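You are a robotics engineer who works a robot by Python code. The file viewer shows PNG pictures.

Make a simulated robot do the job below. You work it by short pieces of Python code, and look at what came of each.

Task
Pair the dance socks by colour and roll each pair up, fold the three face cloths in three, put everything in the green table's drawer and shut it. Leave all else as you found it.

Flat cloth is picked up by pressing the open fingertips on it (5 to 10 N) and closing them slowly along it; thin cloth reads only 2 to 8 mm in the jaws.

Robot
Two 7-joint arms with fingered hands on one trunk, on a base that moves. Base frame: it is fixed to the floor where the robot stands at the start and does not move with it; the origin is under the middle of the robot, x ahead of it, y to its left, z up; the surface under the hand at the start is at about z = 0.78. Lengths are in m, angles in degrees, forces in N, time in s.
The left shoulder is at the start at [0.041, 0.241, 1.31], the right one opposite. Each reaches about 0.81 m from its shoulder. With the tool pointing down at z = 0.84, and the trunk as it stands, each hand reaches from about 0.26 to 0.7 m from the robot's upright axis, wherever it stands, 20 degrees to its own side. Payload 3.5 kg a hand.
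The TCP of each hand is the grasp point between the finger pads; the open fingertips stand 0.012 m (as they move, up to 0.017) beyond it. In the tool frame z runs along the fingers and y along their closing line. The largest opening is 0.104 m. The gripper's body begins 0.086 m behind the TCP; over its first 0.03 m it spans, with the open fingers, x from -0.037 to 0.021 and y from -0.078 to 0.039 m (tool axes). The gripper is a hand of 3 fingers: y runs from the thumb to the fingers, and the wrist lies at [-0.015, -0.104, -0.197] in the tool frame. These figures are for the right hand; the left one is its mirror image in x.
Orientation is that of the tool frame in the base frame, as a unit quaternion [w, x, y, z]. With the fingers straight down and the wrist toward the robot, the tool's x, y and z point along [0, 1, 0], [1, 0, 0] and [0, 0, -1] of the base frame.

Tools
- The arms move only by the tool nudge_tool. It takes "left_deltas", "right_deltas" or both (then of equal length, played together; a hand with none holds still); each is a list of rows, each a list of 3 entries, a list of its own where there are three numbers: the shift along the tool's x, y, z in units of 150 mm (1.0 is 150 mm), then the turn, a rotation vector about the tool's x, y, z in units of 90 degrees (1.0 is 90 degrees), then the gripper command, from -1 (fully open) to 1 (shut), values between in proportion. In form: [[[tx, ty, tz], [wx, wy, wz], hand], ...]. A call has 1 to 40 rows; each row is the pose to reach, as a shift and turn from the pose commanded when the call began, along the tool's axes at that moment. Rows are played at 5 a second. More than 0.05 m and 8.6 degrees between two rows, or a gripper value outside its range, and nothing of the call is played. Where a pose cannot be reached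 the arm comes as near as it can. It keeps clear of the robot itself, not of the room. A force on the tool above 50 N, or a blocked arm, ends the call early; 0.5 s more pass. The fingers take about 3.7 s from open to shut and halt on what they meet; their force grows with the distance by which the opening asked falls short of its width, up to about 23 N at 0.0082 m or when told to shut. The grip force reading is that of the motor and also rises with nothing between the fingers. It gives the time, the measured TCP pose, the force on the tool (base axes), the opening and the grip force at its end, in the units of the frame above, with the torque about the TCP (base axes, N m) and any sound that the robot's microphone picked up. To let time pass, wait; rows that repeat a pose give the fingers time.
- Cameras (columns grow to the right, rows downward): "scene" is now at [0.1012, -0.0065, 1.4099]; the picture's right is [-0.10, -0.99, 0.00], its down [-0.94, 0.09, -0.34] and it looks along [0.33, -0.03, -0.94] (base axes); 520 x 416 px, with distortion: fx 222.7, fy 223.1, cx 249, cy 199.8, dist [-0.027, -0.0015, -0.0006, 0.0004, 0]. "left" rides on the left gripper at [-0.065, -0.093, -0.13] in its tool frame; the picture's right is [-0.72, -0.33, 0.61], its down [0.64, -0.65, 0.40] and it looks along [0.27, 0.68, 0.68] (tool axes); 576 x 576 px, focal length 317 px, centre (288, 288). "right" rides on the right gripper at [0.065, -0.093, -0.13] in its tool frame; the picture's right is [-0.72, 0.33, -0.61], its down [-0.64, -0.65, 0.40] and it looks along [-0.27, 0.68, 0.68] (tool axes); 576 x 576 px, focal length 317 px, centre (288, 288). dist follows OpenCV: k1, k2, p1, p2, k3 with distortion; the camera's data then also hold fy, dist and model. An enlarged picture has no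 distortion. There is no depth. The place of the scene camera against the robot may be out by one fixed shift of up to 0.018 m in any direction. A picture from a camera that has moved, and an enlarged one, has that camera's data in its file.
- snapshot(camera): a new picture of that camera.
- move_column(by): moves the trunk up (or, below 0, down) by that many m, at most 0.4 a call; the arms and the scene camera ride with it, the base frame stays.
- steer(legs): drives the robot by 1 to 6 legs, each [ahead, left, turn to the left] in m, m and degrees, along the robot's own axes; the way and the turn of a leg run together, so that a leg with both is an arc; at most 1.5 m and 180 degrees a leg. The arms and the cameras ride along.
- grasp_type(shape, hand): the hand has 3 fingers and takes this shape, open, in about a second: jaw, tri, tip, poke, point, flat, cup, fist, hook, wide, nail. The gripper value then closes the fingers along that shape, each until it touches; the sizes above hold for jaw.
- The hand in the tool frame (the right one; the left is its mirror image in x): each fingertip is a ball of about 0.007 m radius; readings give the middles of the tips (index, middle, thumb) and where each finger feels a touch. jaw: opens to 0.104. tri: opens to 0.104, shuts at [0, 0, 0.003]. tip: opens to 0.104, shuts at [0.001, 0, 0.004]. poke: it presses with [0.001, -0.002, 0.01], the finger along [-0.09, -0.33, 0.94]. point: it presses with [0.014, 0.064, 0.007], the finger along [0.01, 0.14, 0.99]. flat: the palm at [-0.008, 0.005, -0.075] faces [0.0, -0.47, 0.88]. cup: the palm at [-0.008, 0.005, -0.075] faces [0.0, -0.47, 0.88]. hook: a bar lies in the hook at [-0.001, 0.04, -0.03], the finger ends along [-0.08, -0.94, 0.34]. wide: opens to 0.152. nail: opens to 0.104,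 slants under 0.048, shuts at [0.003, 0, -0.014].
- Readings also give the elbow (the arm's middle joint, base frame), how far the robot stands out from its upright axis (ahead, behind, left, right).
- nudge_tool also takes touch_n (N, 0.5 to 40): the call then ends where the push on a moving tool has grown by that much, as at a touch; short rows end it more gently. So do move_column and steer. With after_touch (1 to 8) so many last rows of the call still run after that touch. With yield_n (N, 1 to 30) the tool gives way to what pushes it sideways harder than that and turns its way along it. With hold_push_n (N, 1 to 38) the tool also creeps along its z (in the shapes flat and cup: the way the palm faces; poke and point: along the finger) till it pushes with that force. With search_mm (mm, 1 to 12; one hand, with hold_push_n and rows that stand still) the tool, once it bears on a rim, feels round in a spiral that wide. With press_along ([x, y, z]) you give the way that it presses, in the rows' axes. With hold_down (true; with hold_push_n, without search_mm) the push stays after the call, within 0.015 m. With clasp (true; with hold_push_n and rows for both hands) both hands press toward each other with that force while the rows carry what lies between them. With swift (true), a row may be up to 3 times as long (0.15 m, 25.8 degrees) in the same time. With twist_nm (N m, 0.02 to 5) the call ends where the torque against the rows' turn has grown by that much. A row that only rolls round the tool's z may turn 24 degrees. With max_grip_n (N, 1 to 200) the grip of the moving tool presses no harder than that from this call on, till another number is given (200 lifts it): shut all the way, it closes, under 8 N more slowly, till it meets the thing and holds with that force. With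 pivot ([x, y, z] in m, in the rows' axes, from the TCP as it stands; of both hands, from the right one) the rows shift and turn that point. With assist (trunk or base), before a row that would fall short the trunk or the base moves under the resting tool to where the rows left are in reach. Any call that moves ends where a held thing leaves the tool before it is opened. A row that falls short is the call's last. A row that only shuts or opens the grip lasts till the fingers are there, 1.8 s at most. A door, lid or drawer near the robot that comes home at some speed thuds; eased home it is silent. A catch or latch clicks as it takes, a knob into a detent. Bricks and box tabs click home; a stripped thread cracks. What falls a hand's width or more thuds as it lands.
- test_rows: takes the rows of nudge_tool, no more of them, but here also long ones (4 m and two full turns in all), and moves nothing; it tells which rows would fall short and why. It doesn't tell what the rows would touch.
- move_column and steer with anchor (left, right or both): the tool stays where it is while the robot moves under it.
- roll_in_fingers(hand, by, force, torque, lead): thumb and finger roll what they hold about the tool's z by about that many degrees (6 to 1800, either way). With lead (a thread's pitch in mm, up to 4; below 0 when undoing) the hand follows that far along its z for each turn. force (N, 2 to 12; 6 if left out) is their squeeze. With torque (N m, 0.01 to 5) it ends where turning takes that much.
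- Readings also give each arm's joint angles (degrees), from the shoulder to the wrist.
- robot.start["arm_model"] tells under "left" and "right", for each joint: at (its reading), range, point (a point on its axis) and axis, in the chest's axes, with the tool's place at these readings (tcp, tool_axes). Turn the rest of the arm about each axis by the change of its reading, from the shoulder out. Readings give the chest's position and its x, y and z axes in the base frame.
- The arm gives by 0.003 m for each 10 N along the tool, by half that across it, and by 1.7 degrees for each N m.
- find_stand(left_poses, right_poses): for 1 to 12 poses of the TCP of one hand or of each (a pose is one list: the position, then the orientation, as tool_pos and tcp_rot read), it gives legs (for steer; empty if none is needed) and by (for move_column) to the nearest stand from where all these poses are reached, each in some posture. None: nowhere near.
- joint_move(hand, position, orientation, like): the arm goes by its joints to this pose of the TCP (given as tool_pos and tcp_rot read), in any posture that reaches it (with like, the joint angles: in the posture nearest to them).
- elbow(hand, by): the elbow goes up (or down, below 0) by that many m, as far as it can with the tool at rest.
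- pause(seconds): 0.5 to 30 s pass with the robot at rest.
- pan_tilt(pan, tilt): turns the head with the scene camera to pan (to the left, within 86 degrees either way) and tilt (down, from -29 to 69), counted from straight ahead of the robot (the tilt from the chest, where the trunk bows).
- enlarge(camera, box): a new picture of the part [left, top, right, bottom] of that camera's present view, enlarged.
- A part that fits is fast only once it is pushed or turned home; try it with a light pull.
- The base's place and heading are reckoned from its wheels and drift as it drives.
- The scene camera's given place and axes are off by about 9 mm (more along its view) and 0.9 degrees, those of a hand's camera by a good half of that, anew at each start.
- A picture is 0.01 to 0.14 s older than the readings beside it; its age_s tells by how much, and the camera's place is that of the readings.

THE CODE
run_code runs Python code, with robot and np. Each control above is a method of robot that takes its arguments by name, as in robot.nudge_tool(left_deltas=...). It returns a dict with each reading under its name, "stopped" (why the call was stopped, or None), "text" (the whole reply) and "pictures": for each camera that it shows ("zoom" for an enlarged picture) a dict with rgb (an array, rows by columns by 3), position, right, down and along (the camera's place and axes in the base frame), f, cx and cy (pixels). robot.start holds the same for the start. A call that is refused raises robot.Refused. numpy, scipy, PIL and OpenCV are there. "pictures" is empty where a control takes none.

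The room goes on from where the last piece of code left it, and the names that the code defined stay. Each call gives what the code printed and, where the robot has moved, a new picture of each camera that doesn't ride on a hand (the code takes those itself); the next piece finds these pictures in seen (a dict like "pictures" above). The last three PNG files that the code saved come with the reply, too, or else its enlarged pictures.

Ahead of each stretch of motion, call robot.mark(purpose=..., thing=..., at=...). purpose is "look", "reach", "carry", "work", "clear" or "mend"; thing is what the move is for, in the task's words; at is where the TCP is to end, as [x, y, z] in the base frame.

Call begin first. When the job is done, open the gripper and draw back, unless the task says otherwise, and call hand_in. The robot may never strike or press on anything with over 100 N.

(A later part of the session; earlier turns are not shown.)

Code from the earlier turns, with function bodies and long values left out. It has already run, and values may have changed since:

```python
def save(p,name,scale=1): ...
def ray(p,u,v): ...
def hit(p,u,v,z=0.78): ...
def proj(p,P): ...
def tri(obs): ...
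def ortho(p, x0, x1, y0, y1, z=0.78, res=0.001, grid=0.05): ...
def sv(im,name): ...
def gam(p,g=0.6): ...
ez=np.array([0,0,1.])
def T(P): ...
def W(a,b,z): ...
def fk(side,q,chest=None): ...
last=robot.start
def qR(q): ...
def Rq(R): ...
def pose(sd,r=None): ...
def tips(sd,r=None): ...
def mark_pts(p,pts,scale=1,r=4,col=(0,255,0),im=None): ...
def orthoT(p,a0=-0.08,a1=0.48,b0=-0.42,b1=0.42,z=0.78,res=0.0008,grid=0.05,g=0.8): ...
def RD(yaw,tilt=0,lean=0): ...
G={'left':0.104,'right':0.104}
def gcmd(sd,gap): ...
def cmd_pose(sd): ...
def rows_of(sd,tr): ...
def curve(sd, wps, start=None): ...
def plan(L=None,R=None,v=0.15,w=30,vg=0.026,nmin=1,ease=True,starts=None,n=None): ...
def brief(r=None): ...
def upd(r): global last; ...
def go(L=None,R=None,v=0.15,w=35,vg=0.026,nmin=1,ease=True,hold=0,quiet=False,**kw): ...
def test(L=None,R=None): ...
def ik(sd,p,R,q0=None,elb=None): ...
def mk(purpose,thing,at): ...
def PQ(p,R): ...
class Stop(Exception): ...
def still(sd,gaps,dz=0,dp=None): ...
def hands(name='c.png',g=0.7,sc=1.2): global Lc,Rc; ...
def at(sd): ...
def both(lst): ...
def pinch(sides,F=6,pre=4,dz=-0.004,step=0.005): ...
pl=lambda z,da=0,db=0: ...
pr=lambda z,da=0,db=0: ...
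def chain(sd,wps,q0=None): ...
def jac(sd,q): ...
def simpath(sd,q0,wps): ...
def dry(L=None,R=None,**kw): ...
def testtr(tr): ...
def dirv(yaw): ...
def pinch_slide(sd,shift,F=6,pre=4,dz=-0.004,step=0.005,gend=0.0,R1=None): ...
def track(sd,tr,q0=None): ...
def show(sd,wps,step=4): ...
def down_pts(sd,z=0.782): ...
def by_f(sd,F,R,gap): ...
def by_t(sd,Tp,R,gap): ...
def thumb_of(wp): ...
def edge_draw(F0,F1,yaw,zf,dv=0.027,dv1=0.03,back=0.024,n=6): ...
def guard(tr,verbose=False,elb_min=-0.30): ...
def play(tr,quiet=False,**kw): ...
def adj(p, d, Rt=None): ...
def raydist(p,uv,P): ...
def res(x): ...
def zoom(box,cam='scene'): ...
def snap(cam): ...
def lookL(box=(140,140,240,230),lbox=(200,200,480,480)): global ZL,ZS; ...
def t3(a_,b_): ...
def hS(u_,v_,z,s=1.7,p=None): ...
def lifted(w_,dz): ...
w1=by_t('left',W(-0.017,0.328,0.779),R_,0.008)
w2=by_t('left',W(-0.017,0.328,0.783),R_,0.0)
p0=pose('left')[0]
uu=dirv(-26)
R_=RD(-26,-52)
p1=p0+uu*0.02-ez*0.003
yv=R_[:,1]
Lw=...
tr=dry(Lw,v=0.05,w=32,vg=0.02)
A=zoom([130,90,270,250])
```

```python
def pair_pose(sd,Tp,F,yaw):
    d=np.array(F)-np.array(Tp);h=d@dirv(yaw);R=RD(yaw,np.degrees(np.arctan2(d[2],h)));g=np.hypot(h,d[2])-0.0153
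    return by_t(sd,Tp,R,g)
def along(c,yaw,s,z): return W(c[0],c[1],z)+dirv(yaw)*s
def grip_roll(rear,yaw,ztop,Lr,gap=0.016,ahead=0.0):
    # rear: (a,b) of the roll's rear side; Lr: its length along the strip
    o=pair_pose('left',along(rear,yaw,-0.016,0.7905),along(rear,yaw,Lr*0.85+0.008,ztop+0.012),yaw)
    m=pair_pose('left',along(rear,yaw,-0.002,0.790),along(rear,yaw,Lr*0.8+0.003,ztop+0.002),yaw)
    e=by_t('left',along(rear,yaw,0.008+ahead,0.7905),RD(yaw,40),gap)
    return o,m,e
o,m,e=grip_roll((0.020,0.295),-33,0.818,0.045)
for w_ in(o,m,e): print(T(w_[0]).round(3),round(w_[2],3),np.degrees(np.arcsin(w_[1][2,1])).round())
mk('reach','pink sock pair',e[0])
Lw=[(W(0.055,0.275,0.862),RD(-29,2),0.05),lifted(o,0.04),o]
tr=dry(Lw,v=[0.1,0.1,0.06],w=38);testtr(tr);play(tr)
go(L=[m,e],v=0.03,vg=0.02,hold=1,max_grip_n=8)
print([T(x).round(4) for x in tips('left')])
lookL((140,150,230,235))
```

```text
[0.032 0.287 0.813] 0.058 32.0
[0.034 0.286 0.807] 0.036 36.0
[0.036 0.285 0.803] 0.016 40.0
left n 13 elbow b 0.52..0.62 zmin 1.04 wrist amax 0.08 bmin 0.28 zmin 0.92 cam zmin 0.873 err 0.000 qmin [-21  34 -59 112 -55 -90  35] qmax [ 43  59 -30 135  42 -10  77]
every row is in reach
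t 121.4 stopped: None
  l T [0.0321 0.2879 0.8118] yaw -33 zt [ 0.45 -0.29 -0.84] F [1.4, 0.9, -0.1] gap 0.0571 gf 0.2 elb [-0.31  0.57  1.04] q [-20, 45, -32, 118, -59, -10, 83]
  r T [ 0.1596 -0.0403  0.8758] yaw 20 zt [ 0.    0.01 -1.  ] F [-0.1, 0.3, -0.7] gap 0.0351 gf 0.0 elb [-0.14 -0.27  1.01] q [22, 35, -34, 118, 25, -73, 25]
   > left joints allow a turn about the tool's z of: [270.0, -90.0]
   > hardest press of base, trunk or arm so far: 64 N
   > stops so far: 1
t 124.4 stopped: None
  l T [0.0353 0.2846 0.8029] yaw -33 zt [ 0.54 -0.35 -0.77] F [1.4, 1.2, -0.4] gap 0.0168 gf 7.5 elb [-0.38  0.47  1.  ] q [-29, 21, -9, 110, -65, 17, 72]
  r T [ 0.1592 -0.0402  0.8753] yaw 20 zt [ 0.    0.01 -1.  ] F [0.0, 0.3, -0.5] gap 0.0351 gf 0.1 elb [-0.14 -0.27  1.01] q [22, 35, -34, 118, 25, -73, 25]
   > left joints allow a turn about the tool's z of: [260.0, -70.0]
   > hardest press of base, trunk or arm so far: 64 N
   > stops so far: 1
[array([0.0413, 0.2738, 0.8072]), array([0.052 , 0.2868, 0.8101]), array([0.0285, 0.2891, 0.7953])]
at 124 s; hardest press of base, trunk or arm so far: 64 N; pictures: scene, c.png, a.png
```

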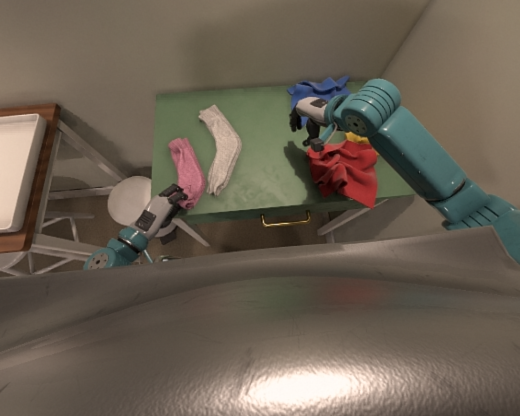

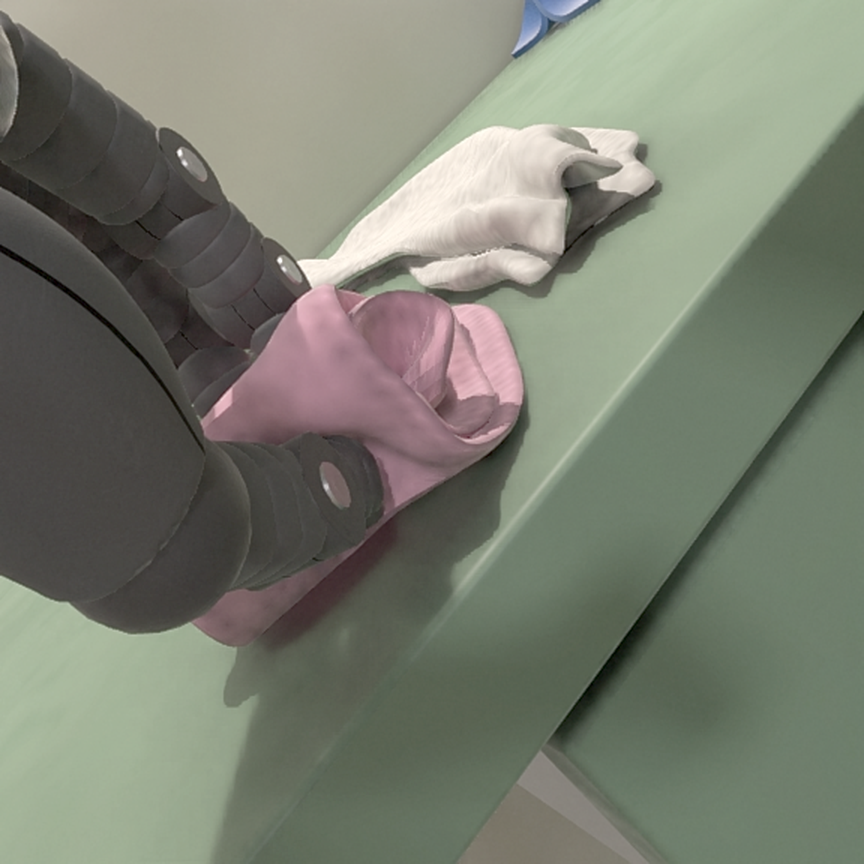

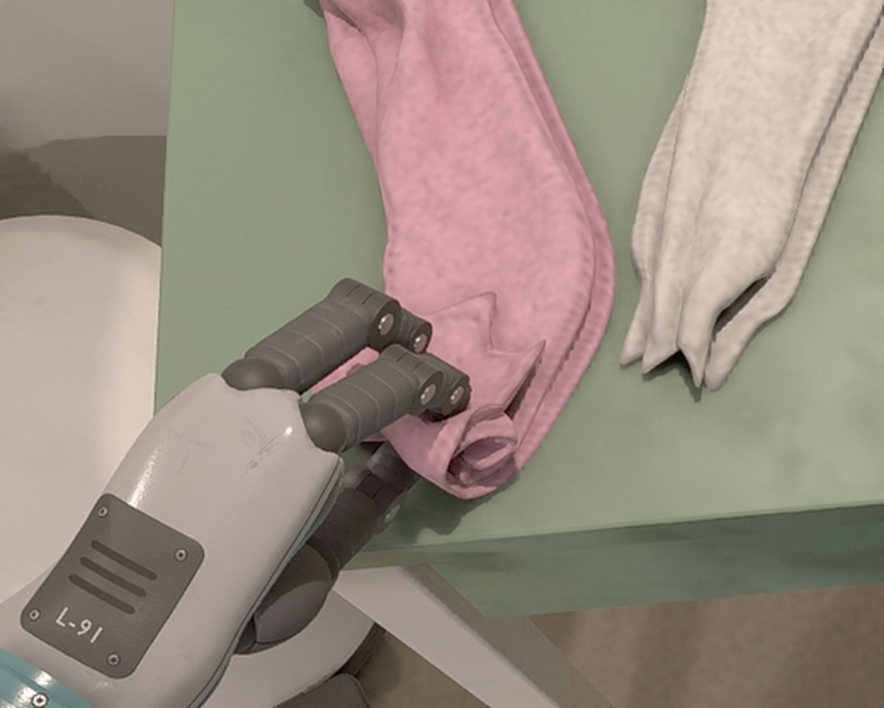

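```python
mk('work','pink sock pair',W(0.08,0.27,0.814))
g=G['left']
Lw=[(W(0.035,0.285,0.824),RD(-31,18),g),(W(0.042,0.282,0.837),RD(-25,-20),g),(W(0.054,0.277,0.835),RD(-18,-52),g),(W(0.08,0.27,0.815),RD(-10,-54),g)]
tr=dry(Lw,v=0.05,w=32);testtr(tr);play(tr)
print([T(x).round(4) for x in tips('left')])
lookL((140,140,230,225))
```

```text
left n 19 elbow b 0.46..0.61 zmin 1.01 wrist amax 0.18 bmin 0.26 zmin 0.90 cam zmin 0.855 err 0.000 qmin [ -27   21  -65   77  -68 -103   38] qmax [ 50  58 -17 131  58   6  82]
every row is in reach
t 129.2 stopped: None
  l T [0.0801 0.2707 0.8155] yaw -10 zt [-0.8   0.14 -0.59] F [1.6, -0.2, 2.8] gap 0.0063 gf 0.5 elb [-0.02  0.46  1.05] q [51, 21, -64, 78, 59, -100, 38]
  r T [ 0.1593 -0.0402  0.8753] yaw 20 zt [ 0.    0.01 -1.  ] F [0.2, 0.2, -0.3] gap 0.0351 gf 0.1 elb [-0.14 -0.27  1.01] q [22, 35, -34, 118, 25, -73, 25]
   > left joints allow a turn about the tool's z of: [70.0, -80.0]
   > hardest press of base, trunk or arm so far: 64 N
   > stops so far: 1
[array([0.0814, 0.2639, 0.8054]), array([0.0847, 0.2814, 0.8046]), array([0.0695, 0.2722, 0.825 ])]
at 129 s; hardest press of base, trunk or arm so far: 64 N; pictures: scene, c.png, a.png
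```

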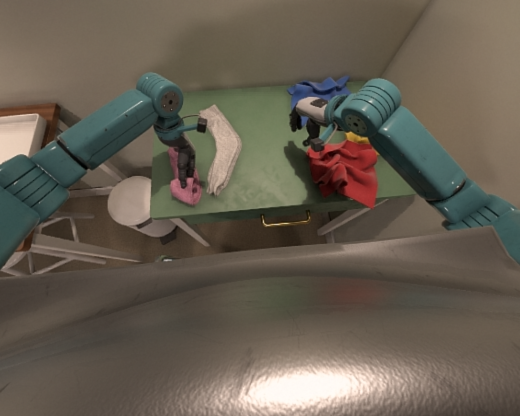

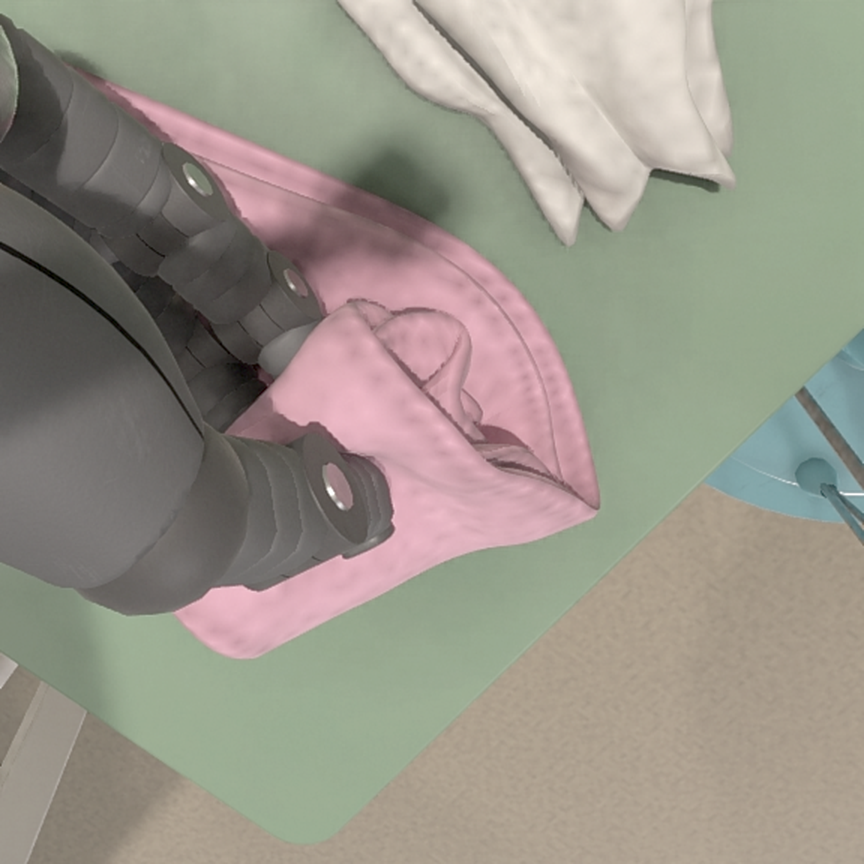

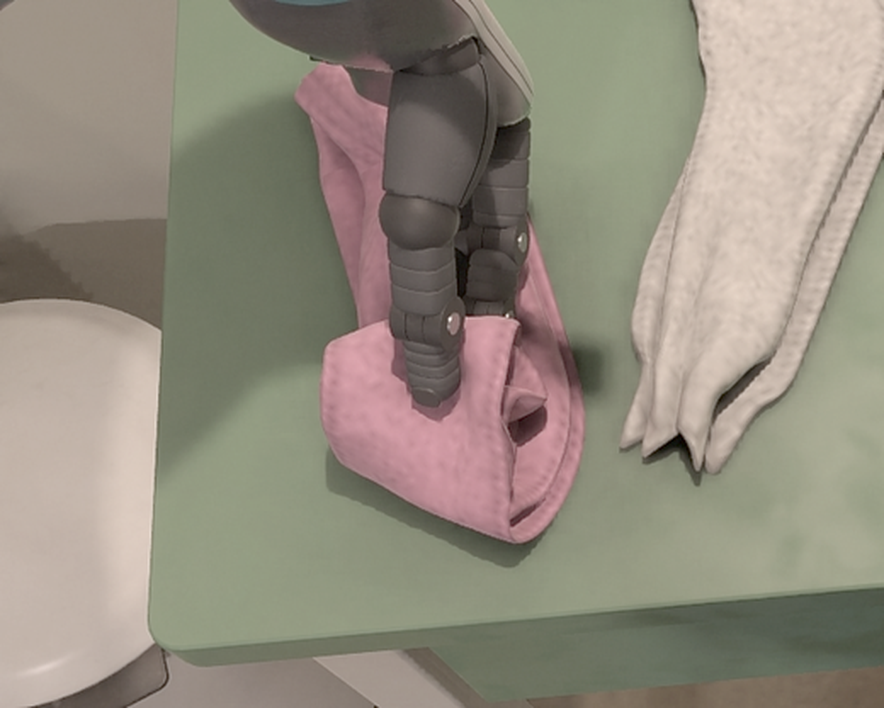

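```python
def release_fwd(yaw,tilt=-54,g1=0.02,d=0.036):
    p0=pose('left')[0];uu=dirv(yaw)
    return [(p0+ez*0.003+uu*0.003,RD(yaw,tilt),g1),(p0+uu*d+ez*0.001,RD(yaw,tilt+8),g1+0.002),(p0+uu*(d+0.008)+ez*0.038,RD(yaw,tilt+26),0.035)]
Lw=release_fwd(-6)
tr=dry(Lw,v=0.05,w=32,vg=0.02);testtr(tr);play(tr)
lookL((140,140,230,225))
A=zoom([130,90,270,250]);sv(orthoT(A,-0.04,0.30,0.12,0.40,z=0.787,res=0.0004),'o.png')
```

```text
left n 10 elbow b 0.46..0.51 zmin 1.05 wrist amax 0.19 bmin 0.27 zmin 1.02 cam zmin 0.969 err 0.000 qmin [  49   21  -64   77   45 -100   40] qmax [ 52  31 -62 101  59 -91  52]
every row is in reach
t 131.7 stopped: None
  l T [0.1247 0.2656 0.8547] yaw -6 zt [-0.46  0.05 -0.88] F [0.5, -0.2, 1.1] gap 0.0319 gf 0.2 elb [-0.04  0.51  1.06] q [50, 31, -63, 101, 45, -91, 52]
  r T [ 0.1593 -0.0402  0.8752] yaw 20 zt [ 0.    0.01 -1.  ] F [0.2, 0.1, -0.6] gap 0.0351 gf 0.0 elb [-0.14 -0.27  1.01] q [22, 36, -34, 118, 25, -73, 25]
   > left joints allow a turn about the tool's z of: [120.0, -120.0]
   > hardest press of base, trunk or arm so far: 64 N
   > stops so far: 1
at 132 s; hardest press of base, trunk or arm so far: 64 N; pictures: scene, c.png, a.png, o.png
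```

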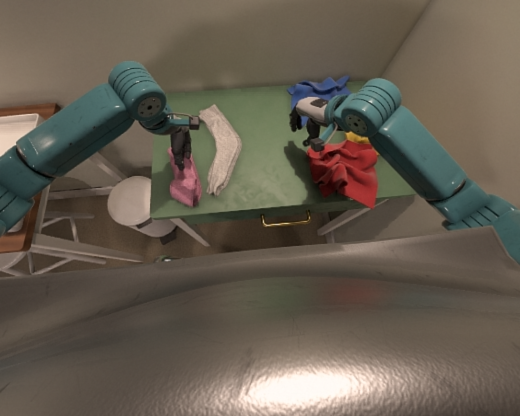

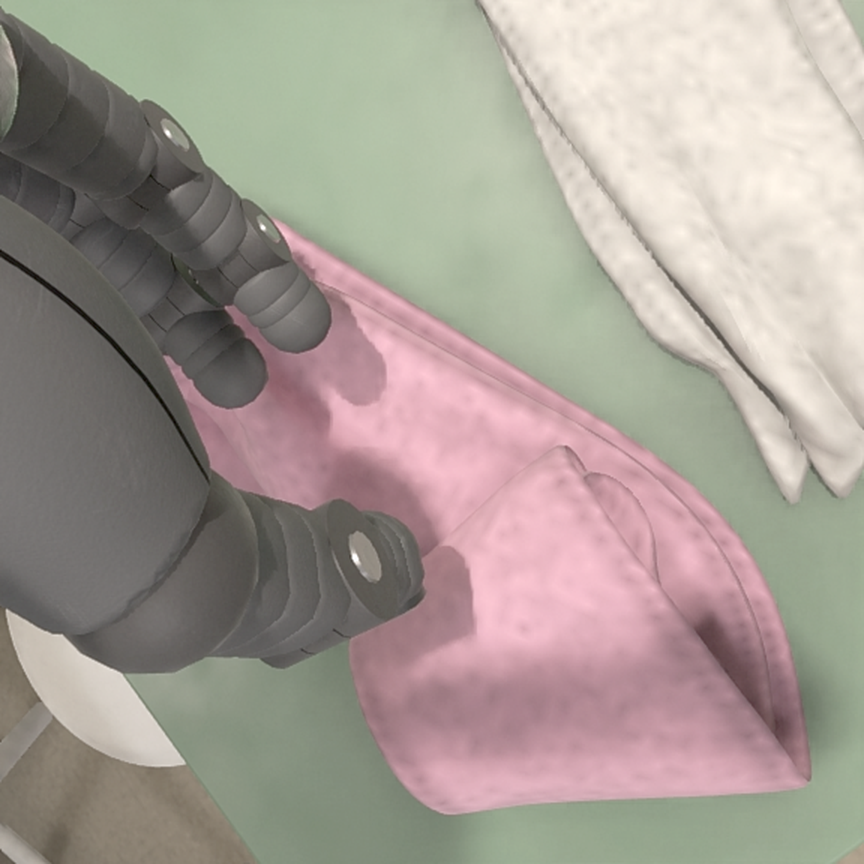

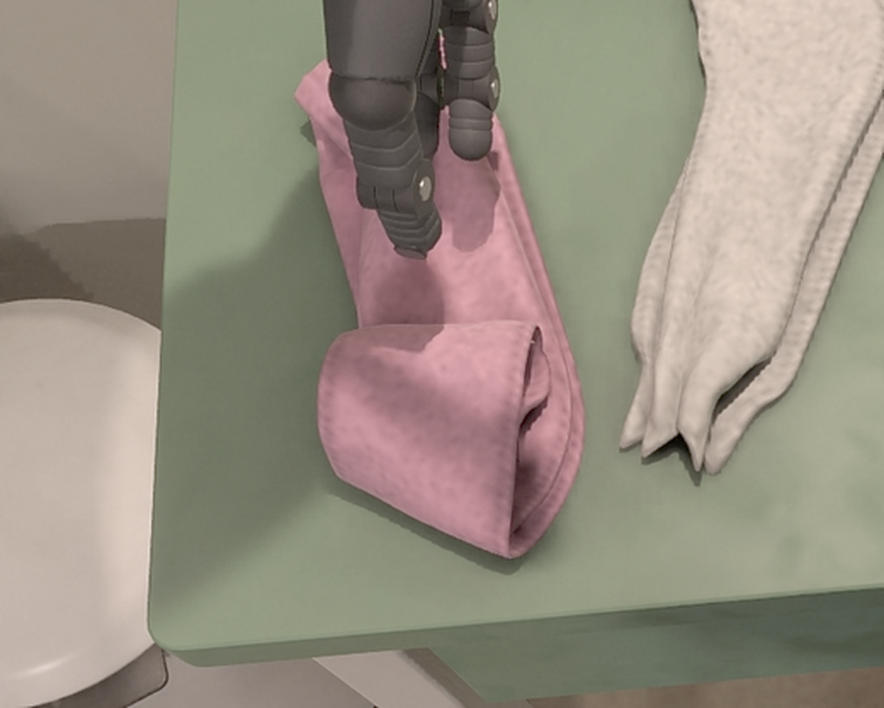

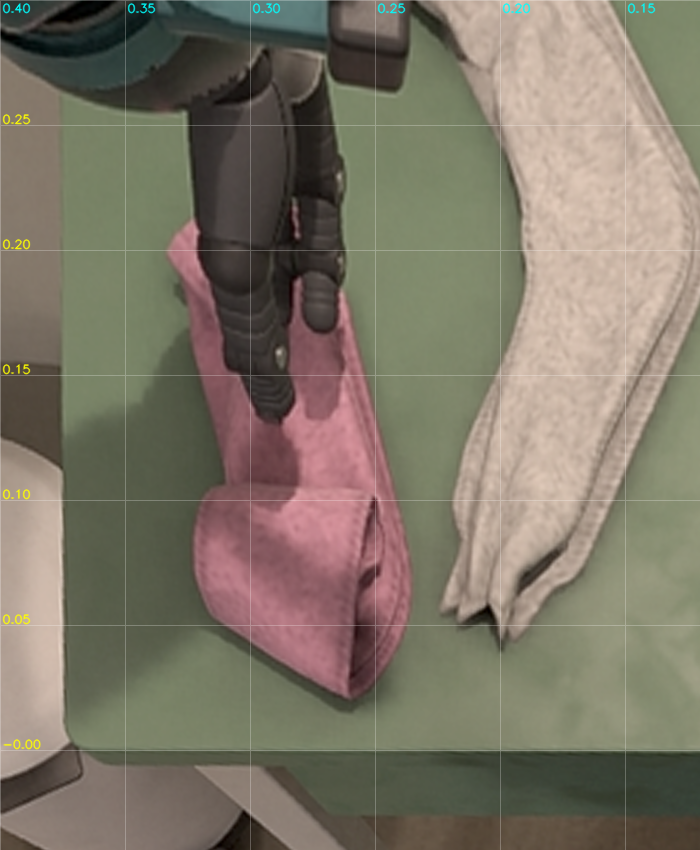

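```python
t3((565,447),(535,322));t3((810,780),(512,557));t3((445,813),(333,478));t3((665,592),(518,430))
o,m,e=grip_roll((0.037,0.285),-10,0.817,0.06,gap=0.018,ahead=0.012)
for w_ in(o,m,e): print(T(w_[0]).round(3),round(w_[2],3),np.degrees(np.arcsin(w_[1][2,1])).round())
Lw=[(W(0.085,0.277,0.864),RD(-8,0),0.055),lifted(o,0.04),o]
tr=dry(Lw,v=[0.1,0.1,0.06],w=38);testtr(tr);show('left',Lw+[m,e])
```

```text
[0.0914 0.2442 0.8097] [0.0014 0.0014]
[0.0172 0.2564 0.797 ] [0.0005 0.0005]
[0.0515 0.3174 0.7949] [0.0033 0.0033]
[0.0584 0.252  0.8005] [0.0017 0.0017]
[0.057 0.281 0.812] 0.069 27.0
[0.06  0.281 0.807] 0.045 29.0
[0.068 0.28  0.803] 0.018 40.0
left n 12 elbow b 0.52..0.59 zmin 1.03 wrist amax 0.11 bmin 0.28 zmin 0.94 cam zmin 0.885 err 0.000 qmin [ 15  33 -77 106 -48 -90  54] qmax [ 48  52 -63 134  42 -62  93]
every row is in reach
[0.12 0.27 0.86] [ 48  33 -63 106  42 -90  54] [-0.05  0.52  1.06] 0.0
[0.08 0.28 0.86] [ 32  47 -70 133   1 -78  70] [-0.13  0.58  1.05] 0.0
[0.06 0.28 0.81] [ 15  48 -77 119 -52 -61  95] [-0.2   0.58  1.03] 0.0
[0.07 0.28 0.8 ] [ 12  45 -78 111 -71 -62 108] [-0.21  0.57  1.02] 0.0
at 132 s; hardest press of base, trunk or arm so far: 64 N; pictures: scene
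```

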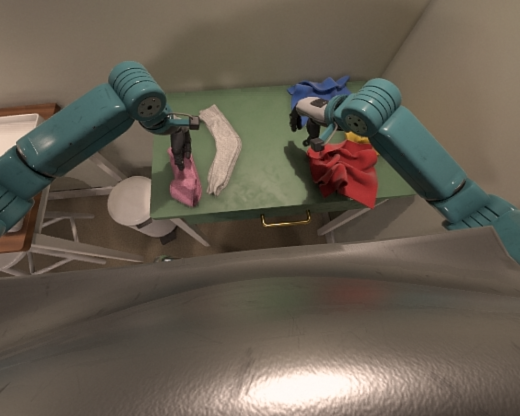

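```python
o,m,e=grip_roll((0.036,0.283),-10,0.813,0.06,gap=0.018,ahead=0.012)
mk('reach','pink sock pair',e[0])
Lw=[(W(0.085,0.277,0.862),RD(-8,0),0.055),lifted(o,0.036),o]
go(L=Lw,v=[0.1,0.1,0.06],w=38,quiet=True)
go(L=[m,e],v=0.03,vg=0.02,hold=1,max_grip_n=8)
print([T(x).round(4) for x in tips('left')])
lookL((140,140,230,225))
```

```text
t 138.0 stopped: None
  l T [0.0664 0.2777 0.8031] yaw -10 zt [ 0.63 -0.11 -0.77] F [-0.1, 0.9, 0.0] gap 0.0176 gf 2.3 elb [-0.21  0.57  1.02] q [12, 45, -78, 110, -71, -62, 108]
  r T [ 0.1593 -0.0403  0.8753] yaw 20 zt [ 0.    0.01 -1.  ] F [-0.1, 0.1, -0.6] gap 0.0351 gf 0.0 elb [-0.14 -0.27  1.01] q [22, 36, -34, 118, 25, -73, 25]
   > left joints allow a turn about the tool's z of: [120.0, -130.0]
   > hardest press of base, trunk or arm so far: 64 N
   > stops so far: 1
[array([0.0785, 0.2695, 0.8099]), array([0.0822, 0.2857, 0.8103]), array([0.0594, 0.2794, 0.7946])]
at 138 s; hardest press of base, trunk or arm so far: 64 N; pictures: scene, c.png, a.png
```

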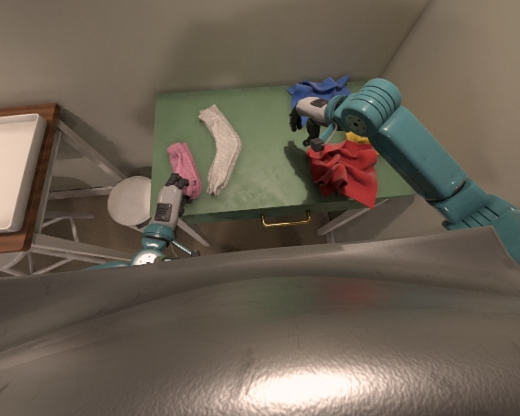

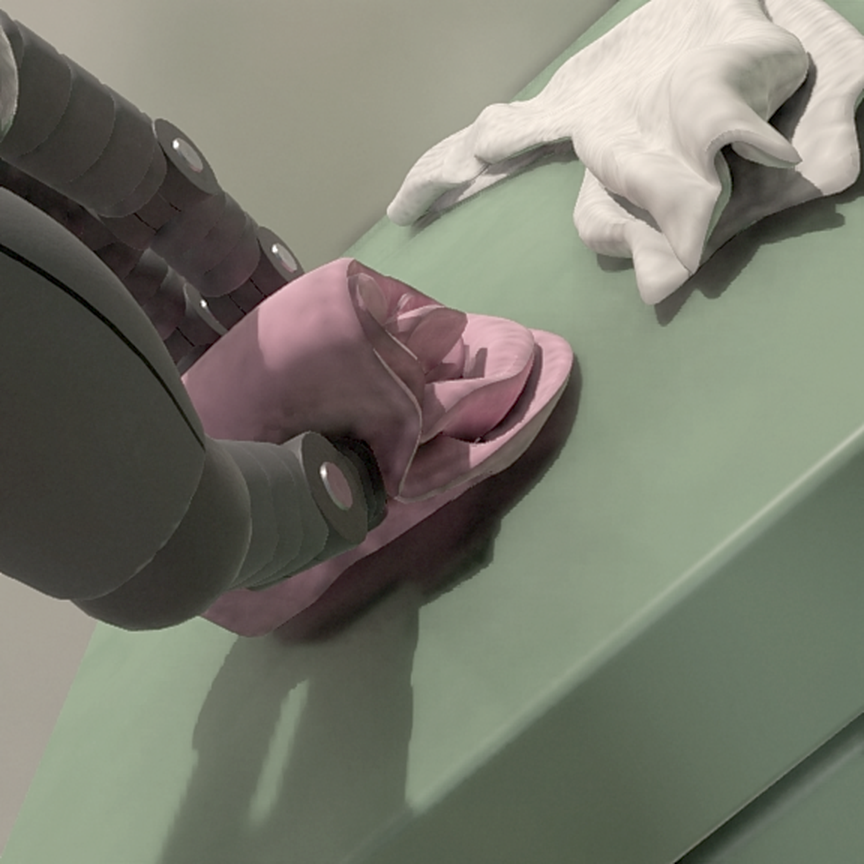

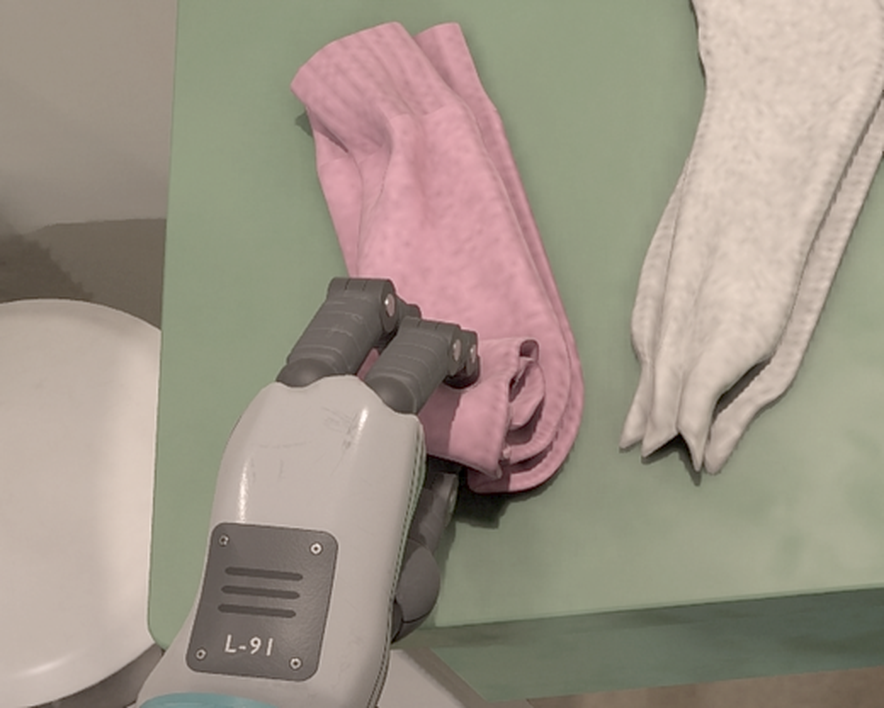

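```python
mk('work','pink sock pair',W(0.122,0.287,0.815))
g=0.013
Lw=[(W(0.067,0.278,0.804),RD(-10,40),g),(W(0.068,0.278,0.824),RD(-8,18),g),(W(0.078,0.279,0.836),RD(-2,-20),g),(W(0.094,0.282,0.834),RD(6,-52),g),(W(0.122,0.287,0.817),RD(12,-55),g)]
tr=dry(Lw,v=0.05,w=32,vg=0.012);testtr(tr);play(tr)
print([T(x).round(4) for x in tips('left')])
lookL((140,130,230,215))
```

```text
left n 22 elbow b 0.46..0.58 zmin 1.02 wrist amax 0.22 bmin 0.30 zmin 0.89 cam zmin 0.843 err 0.000 qmin [  11   22  -77   67  -71 -100   47] qmax [ 51  48 -57 128  61 -61 108]
every row is in reach
t 143.5 stopped: None
  l T [0.1227 0.287  0.8169] yaw 12 zt [-0.8  -0.18 -0.57] F [2.6, -0.3, 2.0] gap 0.0105 gf 1.2 elb [-0.02  0.46  1.06] q [51, 22, -56, 67, 61, -97, 47]
  r T [ 0.1592 -0.0402  0.8753] yaw 20 zt [ 0.    0.01 -1.  ] F [-0.1, 0.2, -0.3] gap 0.0351 gf 0.0 elb [-0.14 -0.27  1.01] q [22, 35, -34, 118, 25, -73, 25]
   > left joints allow a turn about the tool's z of: [70.0, -60.0]
   > hardest press of base, trunk or arm so far: 64 N
   > stops so far: 1
[array([0.1278, 0.2827, 0.8034]), array([0.1255, 0.2986, 0.8046]), array([0.1128, 0.2848, 0.8258])]
at 143 s; hardest press of base, trunk or arm so far: 64 N; pictures: scene, c.png, a.png
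```

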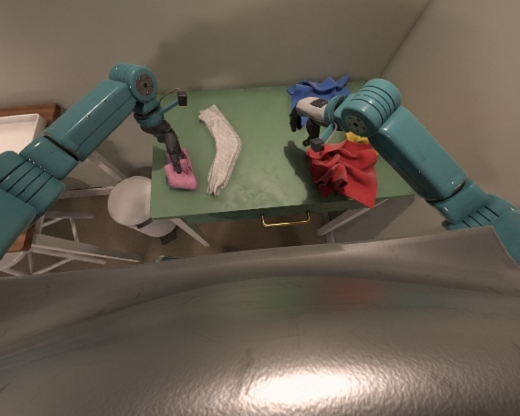

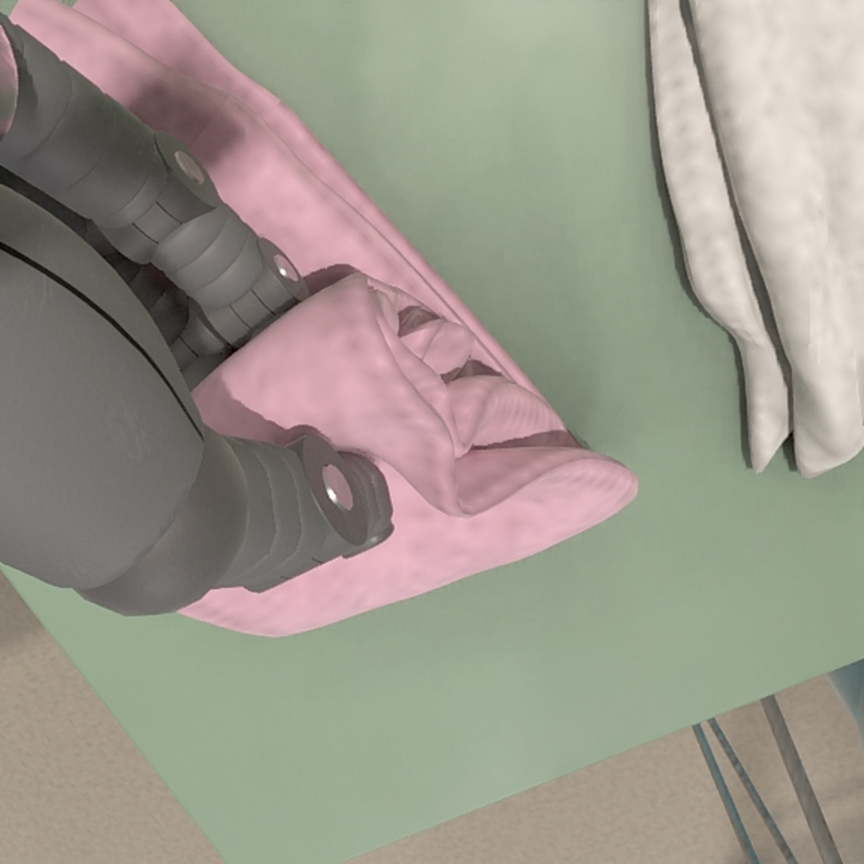

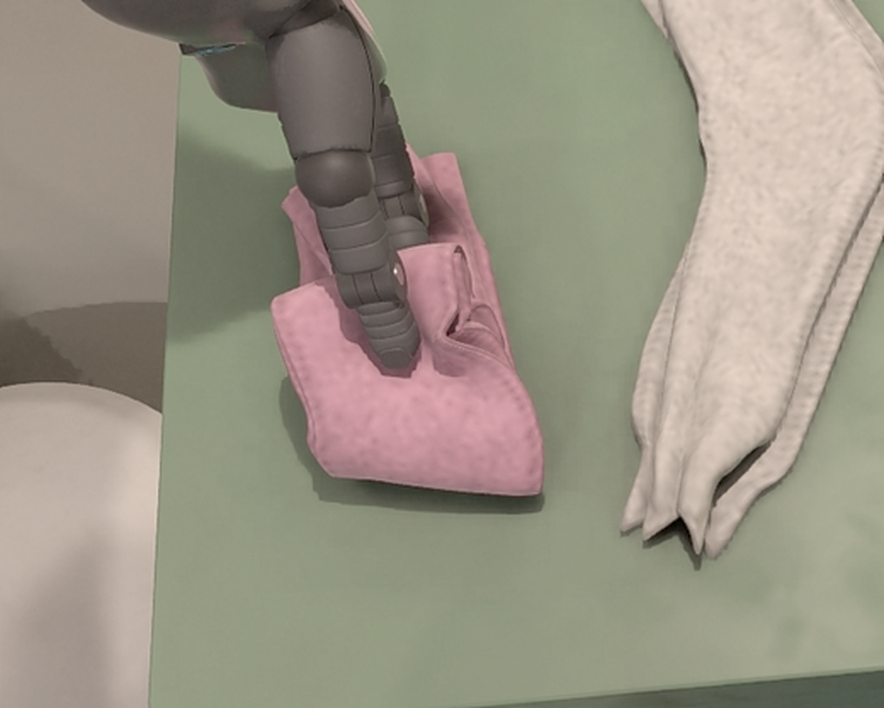

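```python
Lw=release_fwd(12,-55,g1=0.02,d=0.034)
tr=dry(Lw,v=0.05,w=32,vg=0.02);testtr(tr);play(tr)
lookL((140,120,230,205),(200,200,520,520))
A=zoom([130,90,270,250]);sv(orthoT(A,-0.04,0.30,0.12,0.40,z=0.787,res=0.0004),'o.png')
```

```text
left n 10 elbow b 0.46..0.51 zmin 1.06 wrist amax 0.23 bmin 0.31 zmin 1.02 cam zmin 0.969 err 0.000 qmin [ 50  21 -58  66  45 -98  46] qmax [ 53  31 -56  93  61 -91  60]
every row is in reach
t 145.8 stopped: None
  l T [0.1641 0.2955 0.8561] yaw 12 zt [-0.47 -0.1  -0.88] F [1.3, -0.4, 0.7] gap 0.0325 gf 0.1 elb [-0.03  0.51  1.07] q [51, 31, -59, 93, 46, -92, 61]
  r T [ 0.1592 -0.0402  0.8753] yaw 20 zt [ 0.    0.01 -1.  ] F [-0.1, 0.0, -0.6] gap 0.0351 gf 0.2 elb [-0.14 -0.27  1.01] q [22, 35, -34, 118, 25, -73, 25]
   > left joints allow a turn about the tool's z of: [110.0, -90.0]
   > hardest press of base, trunk or arm so far: 64 N
   > stops so far: 1
at 146 s; hardest press of base, trunk or arm so far: 64 N; pictures: scene, c.png, a.png, o.png
```

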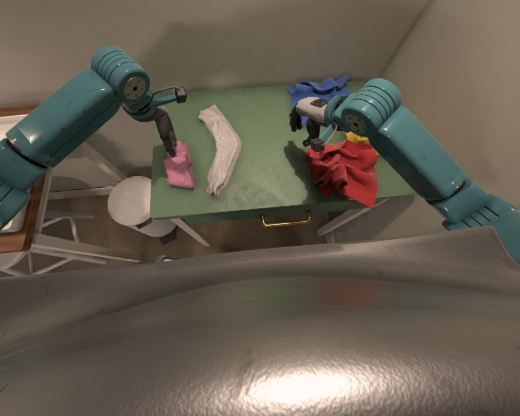

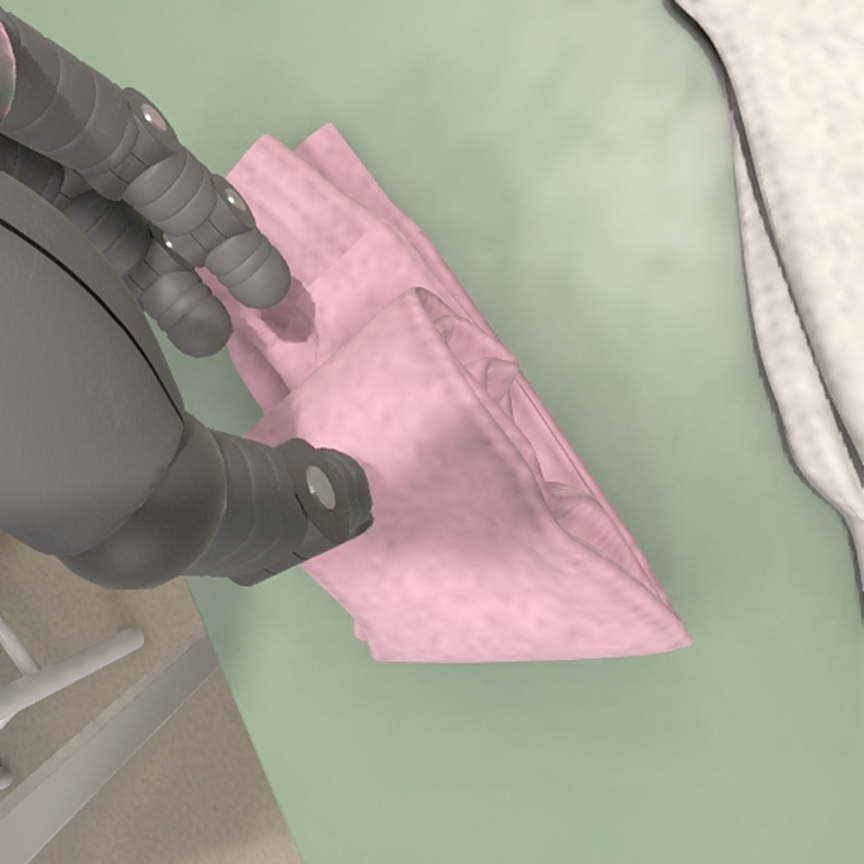

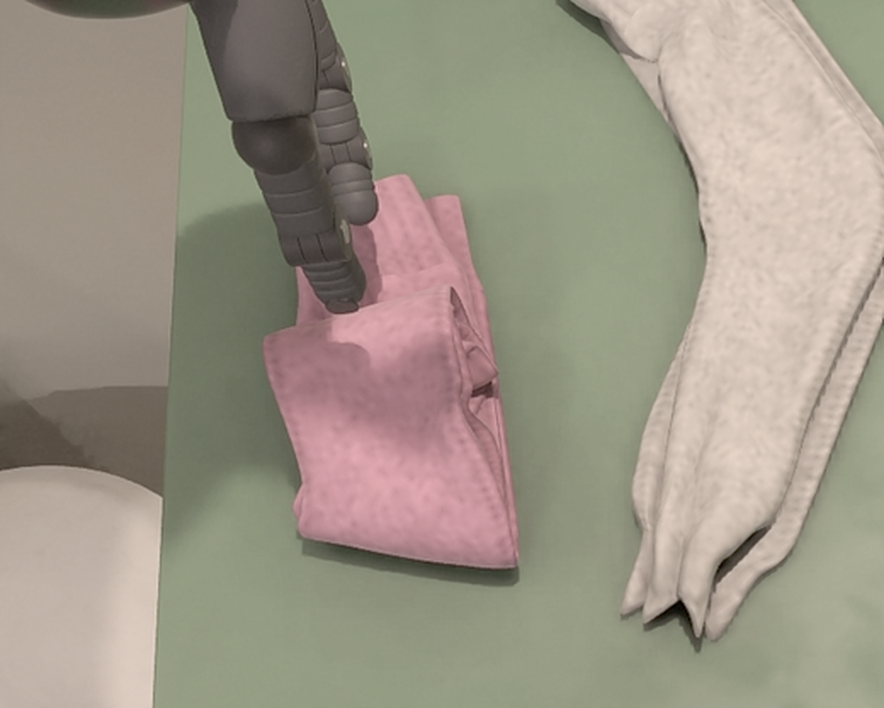

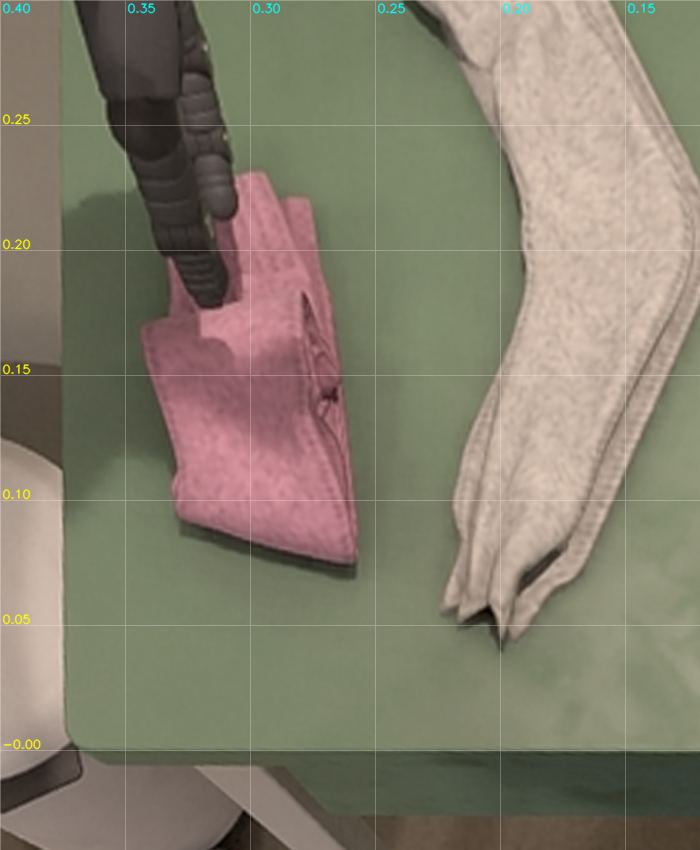

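```python
t3((418,290),(450,287));t3((692,643),(516,566));t3((548,505),(470,412));t3((330,124),(457,196));t3((266,135),(408,176))
print(hS(265,340,0.815))
yaw=10
o=pair_pose('left',W(0.096,0.292,0.803),W(0.168,0.305,0.833),yaw)
m=pair_pose('left',W(0.108,0.294,0.797),W(0.162,0.304,0.822),yaw)
e=by_t('left',W(0.121,0.296,0.7945),RD(yaw,36),0.02)
for w_ in(o,m,e): print(T(w_[0]).round(3),round(w_[2],3),np.degrees(np.arcsin(w_[1][2,1])).round())
Lw=[(W(0.145,0.298,0.864),RD(11,-2),0.052),lifted(o,0.03),o]
tr=dry(Lw,v=[0.1,0.1,0.06],w=38);testtr(tr);show('left',Lw+[m,e])
```

```text
[0.1666 0.2703 0.813 ] [0.0017 0.0017]
[0.071  0.2543 0.7966] [0.0011 0.0011]
[0.1143 0.2633 0.8222] [0. 0.]
[0.2198 0.2751 0.7874] [0.0013 0.0013]
[0.2245 0.2907 0.7946] [0.0009 0.0009]
[0.1513 0.3319 0.815 ]
[0.131 0.298 0.821] 0.064 22.0
[0.134 0.299 0.812] 0.045 24.0
[0.134 0.298 0.807] 0.02 36.0
left n 11 elbow b 0.51..0.55 zmin 1.02 wrist amax 0.15 bmin 0.28 zmin 0.96 cam zmin 0.906 err 0.000 qmin [ 31  33 -79  98 -28 -91  63] qmax [ 50  41 -59 123  43 -81  94]
every row is in reach
[0.16 0.3  0.86] [ 50  33 -59  98  42 -91  63] [-0.04  0.51  1.07] 0.0
[0.14 0.3  0.86] [ 39  41 -69 122   3 -87  81] [-0.09  0.55  1.05] 0.0
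[0.13 0.3  0.81] [ 28  37 -82 108 -43 -81 102] [-0.14  0.53  1.01] 0.0
[0.13 0.3  0.81] [ 27  36 -83 106 -48 -82 104] [-0.14  0.53  1.01] 0.0
at 146 s; hardest press of base, trunk or arm so far: 64 N; pictures: scene
```

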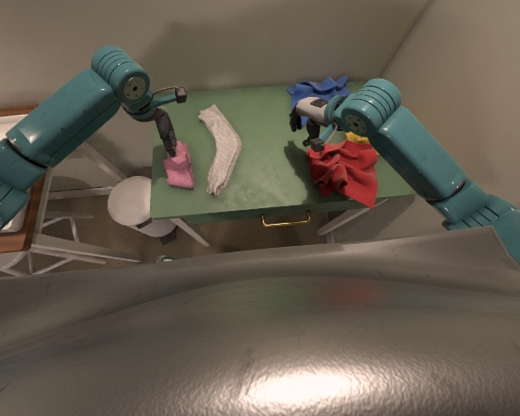

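```python
o=pair_pose('left',W(0.094,0.292,0.802),W(0.174,0.305,0.832),yaw)
m=pair_pose('left',W(0.106,0.294,0.796),W(0.168,0.304,0.820),yaw)
e=by_t('left',W(0.122,0.296,0.792),RD(yaw,34),0.022)
mk('reach','pink sock pair',e[0])
Lw=[(W(0.145,0.298,0.866),RD(11,-2),0.055),lifted(o,0.034),o]
go(L=Lw,v=[0.1,0.1,0.05],w=38,quiet=True)
go(L=[m,e],v=0.03,vg=0.02,hold=1,max_grip_n=8)
print([T(x).round(4) for x in tips('left')])
lookL((140,120,230,205))
```

```text
t 152.2 stopped: None
  l T [0.1361 0.2984 0.8052] yaw 10 zt [ 0.55  0.1  -0.83] F [-0.3, 1.0, 1.8] gap 0.0176 gf 1.4 elb [-0.14  0.53  1.01] q [27, 36, -82, 106, -46, -81, 103]
  r T [ 0.1592 -0.0402  0.8753] yaw 20 zt [ 0.    0.01 -1.  ] F [-0.3, 0.0, -0.5] gap 0.0351 gf 0.0 elb [-0.14 -0.27  1.01] q [22, 35, -34, 118, 25, -73, 25]
   > left joints allow a turn about the tool's z of: [120.0, -130.0]
   > hardest press of base, trunk or arm so far: 64 N
   > stops so far: 1
[array([0.1486, 0.2944, 0.8091]), array([0.1475, 0.3122, 0.8111]), array([0.1252, 0.2951, 0.7959])]
at 152 s; hardest press of base, trunk or arm so far: 64 N; pictures: scene, c.png, a.png
```

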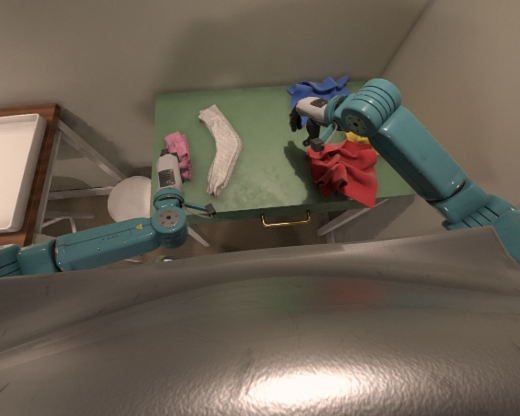

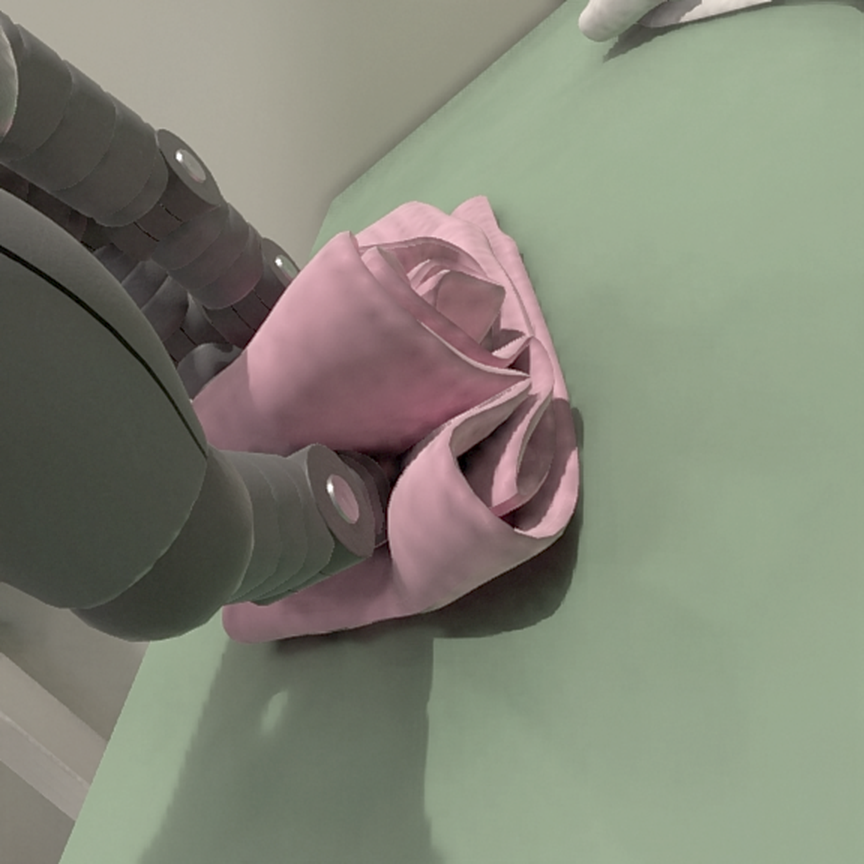

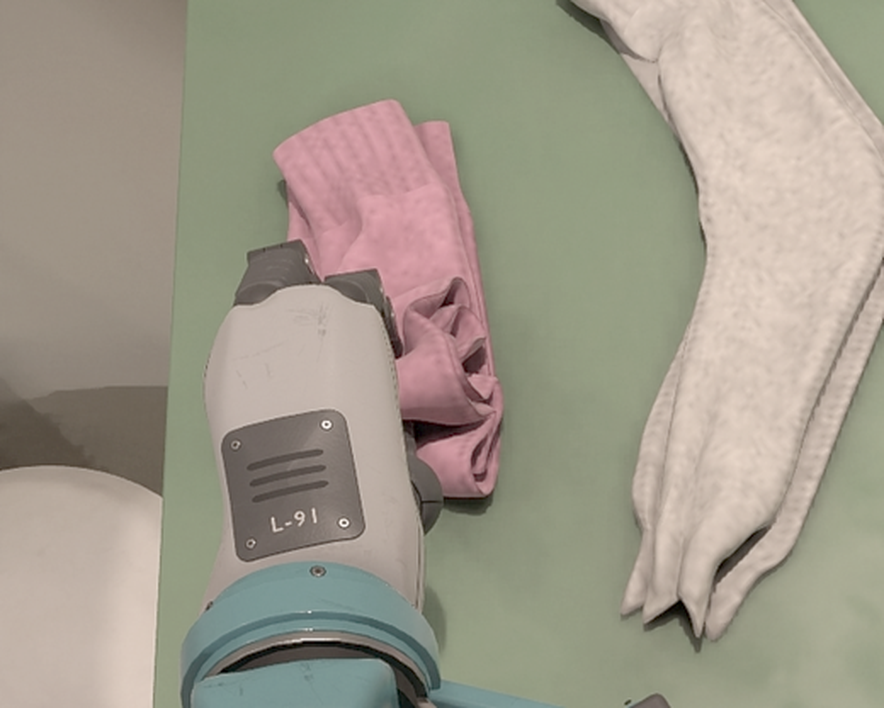

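```python
mk('work','pink sock pair',W(0.10,0.292,0.819))
g=0.016
Lw=[(W(0.136,0.298,0.807),RD(10,34),g),(W(0.13,0.297,0.832),RD(10,14),g),(W(0.122,0.296,0.85),RD(10,-22),g),(W(0.116,0.295,0.845),RD(10,-54),g),(W(0.105,0.293,0.819),RD(10,-58),g)]
tr=dry(Lw,v=0.05,w=32,vg=0.012);testtr(tr);play(tr)
print([T(x).round(4) for x in tips('left')])
lookL((140,130,230,215))
```

```text
left n 21 elbow b 0.47..0.55 zmin 1.01 wrist amax 0.21 bmin 0.28 zmin 0.91 cam zmin 0.861 err 0.000 qmin [  27   24  -82   69  -46 -100   46] qmax [ 53  40 -58 120  65 -80 103]
every row is in reach
t 156.9 stopped: None
  l T [0.1054 0.2932 0.8188] yaw 10 zt [-0.84 -0.15 -0.53] F [3.5, -0.9, 3.4] gap 0.0181 gf 0.1 elb [-0.02  0.47  1.06] q [51, 23, -58, 68, 64, -99, 46]
  r T [ 0.1592 -0.0402  0.8753] yaw 20 zt [ 0.    0.01 -1.  ] F [-0.2, 0.4, -0.9] gap 0.0351 gf 0.0 elb [-0.14 -0.27  1.01] q [22, 35, -34, 118, 25, -73, 25]
   > left joints allow a turn about the tool's z of: [70.0, -60.0]
   > hardest press of base, trunk or arm so far: 64 N
   > stops so far: 1
[array([0.1105, 0.2884, 0.8032]), array([0.1086, 0.3054, 0.8049]), array([0.0943, 0.2911, 0.8302])]
at 157 s; hardest press of base, trunk or arm so far: 64 N; pictures: scene, c.png, a.png
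```

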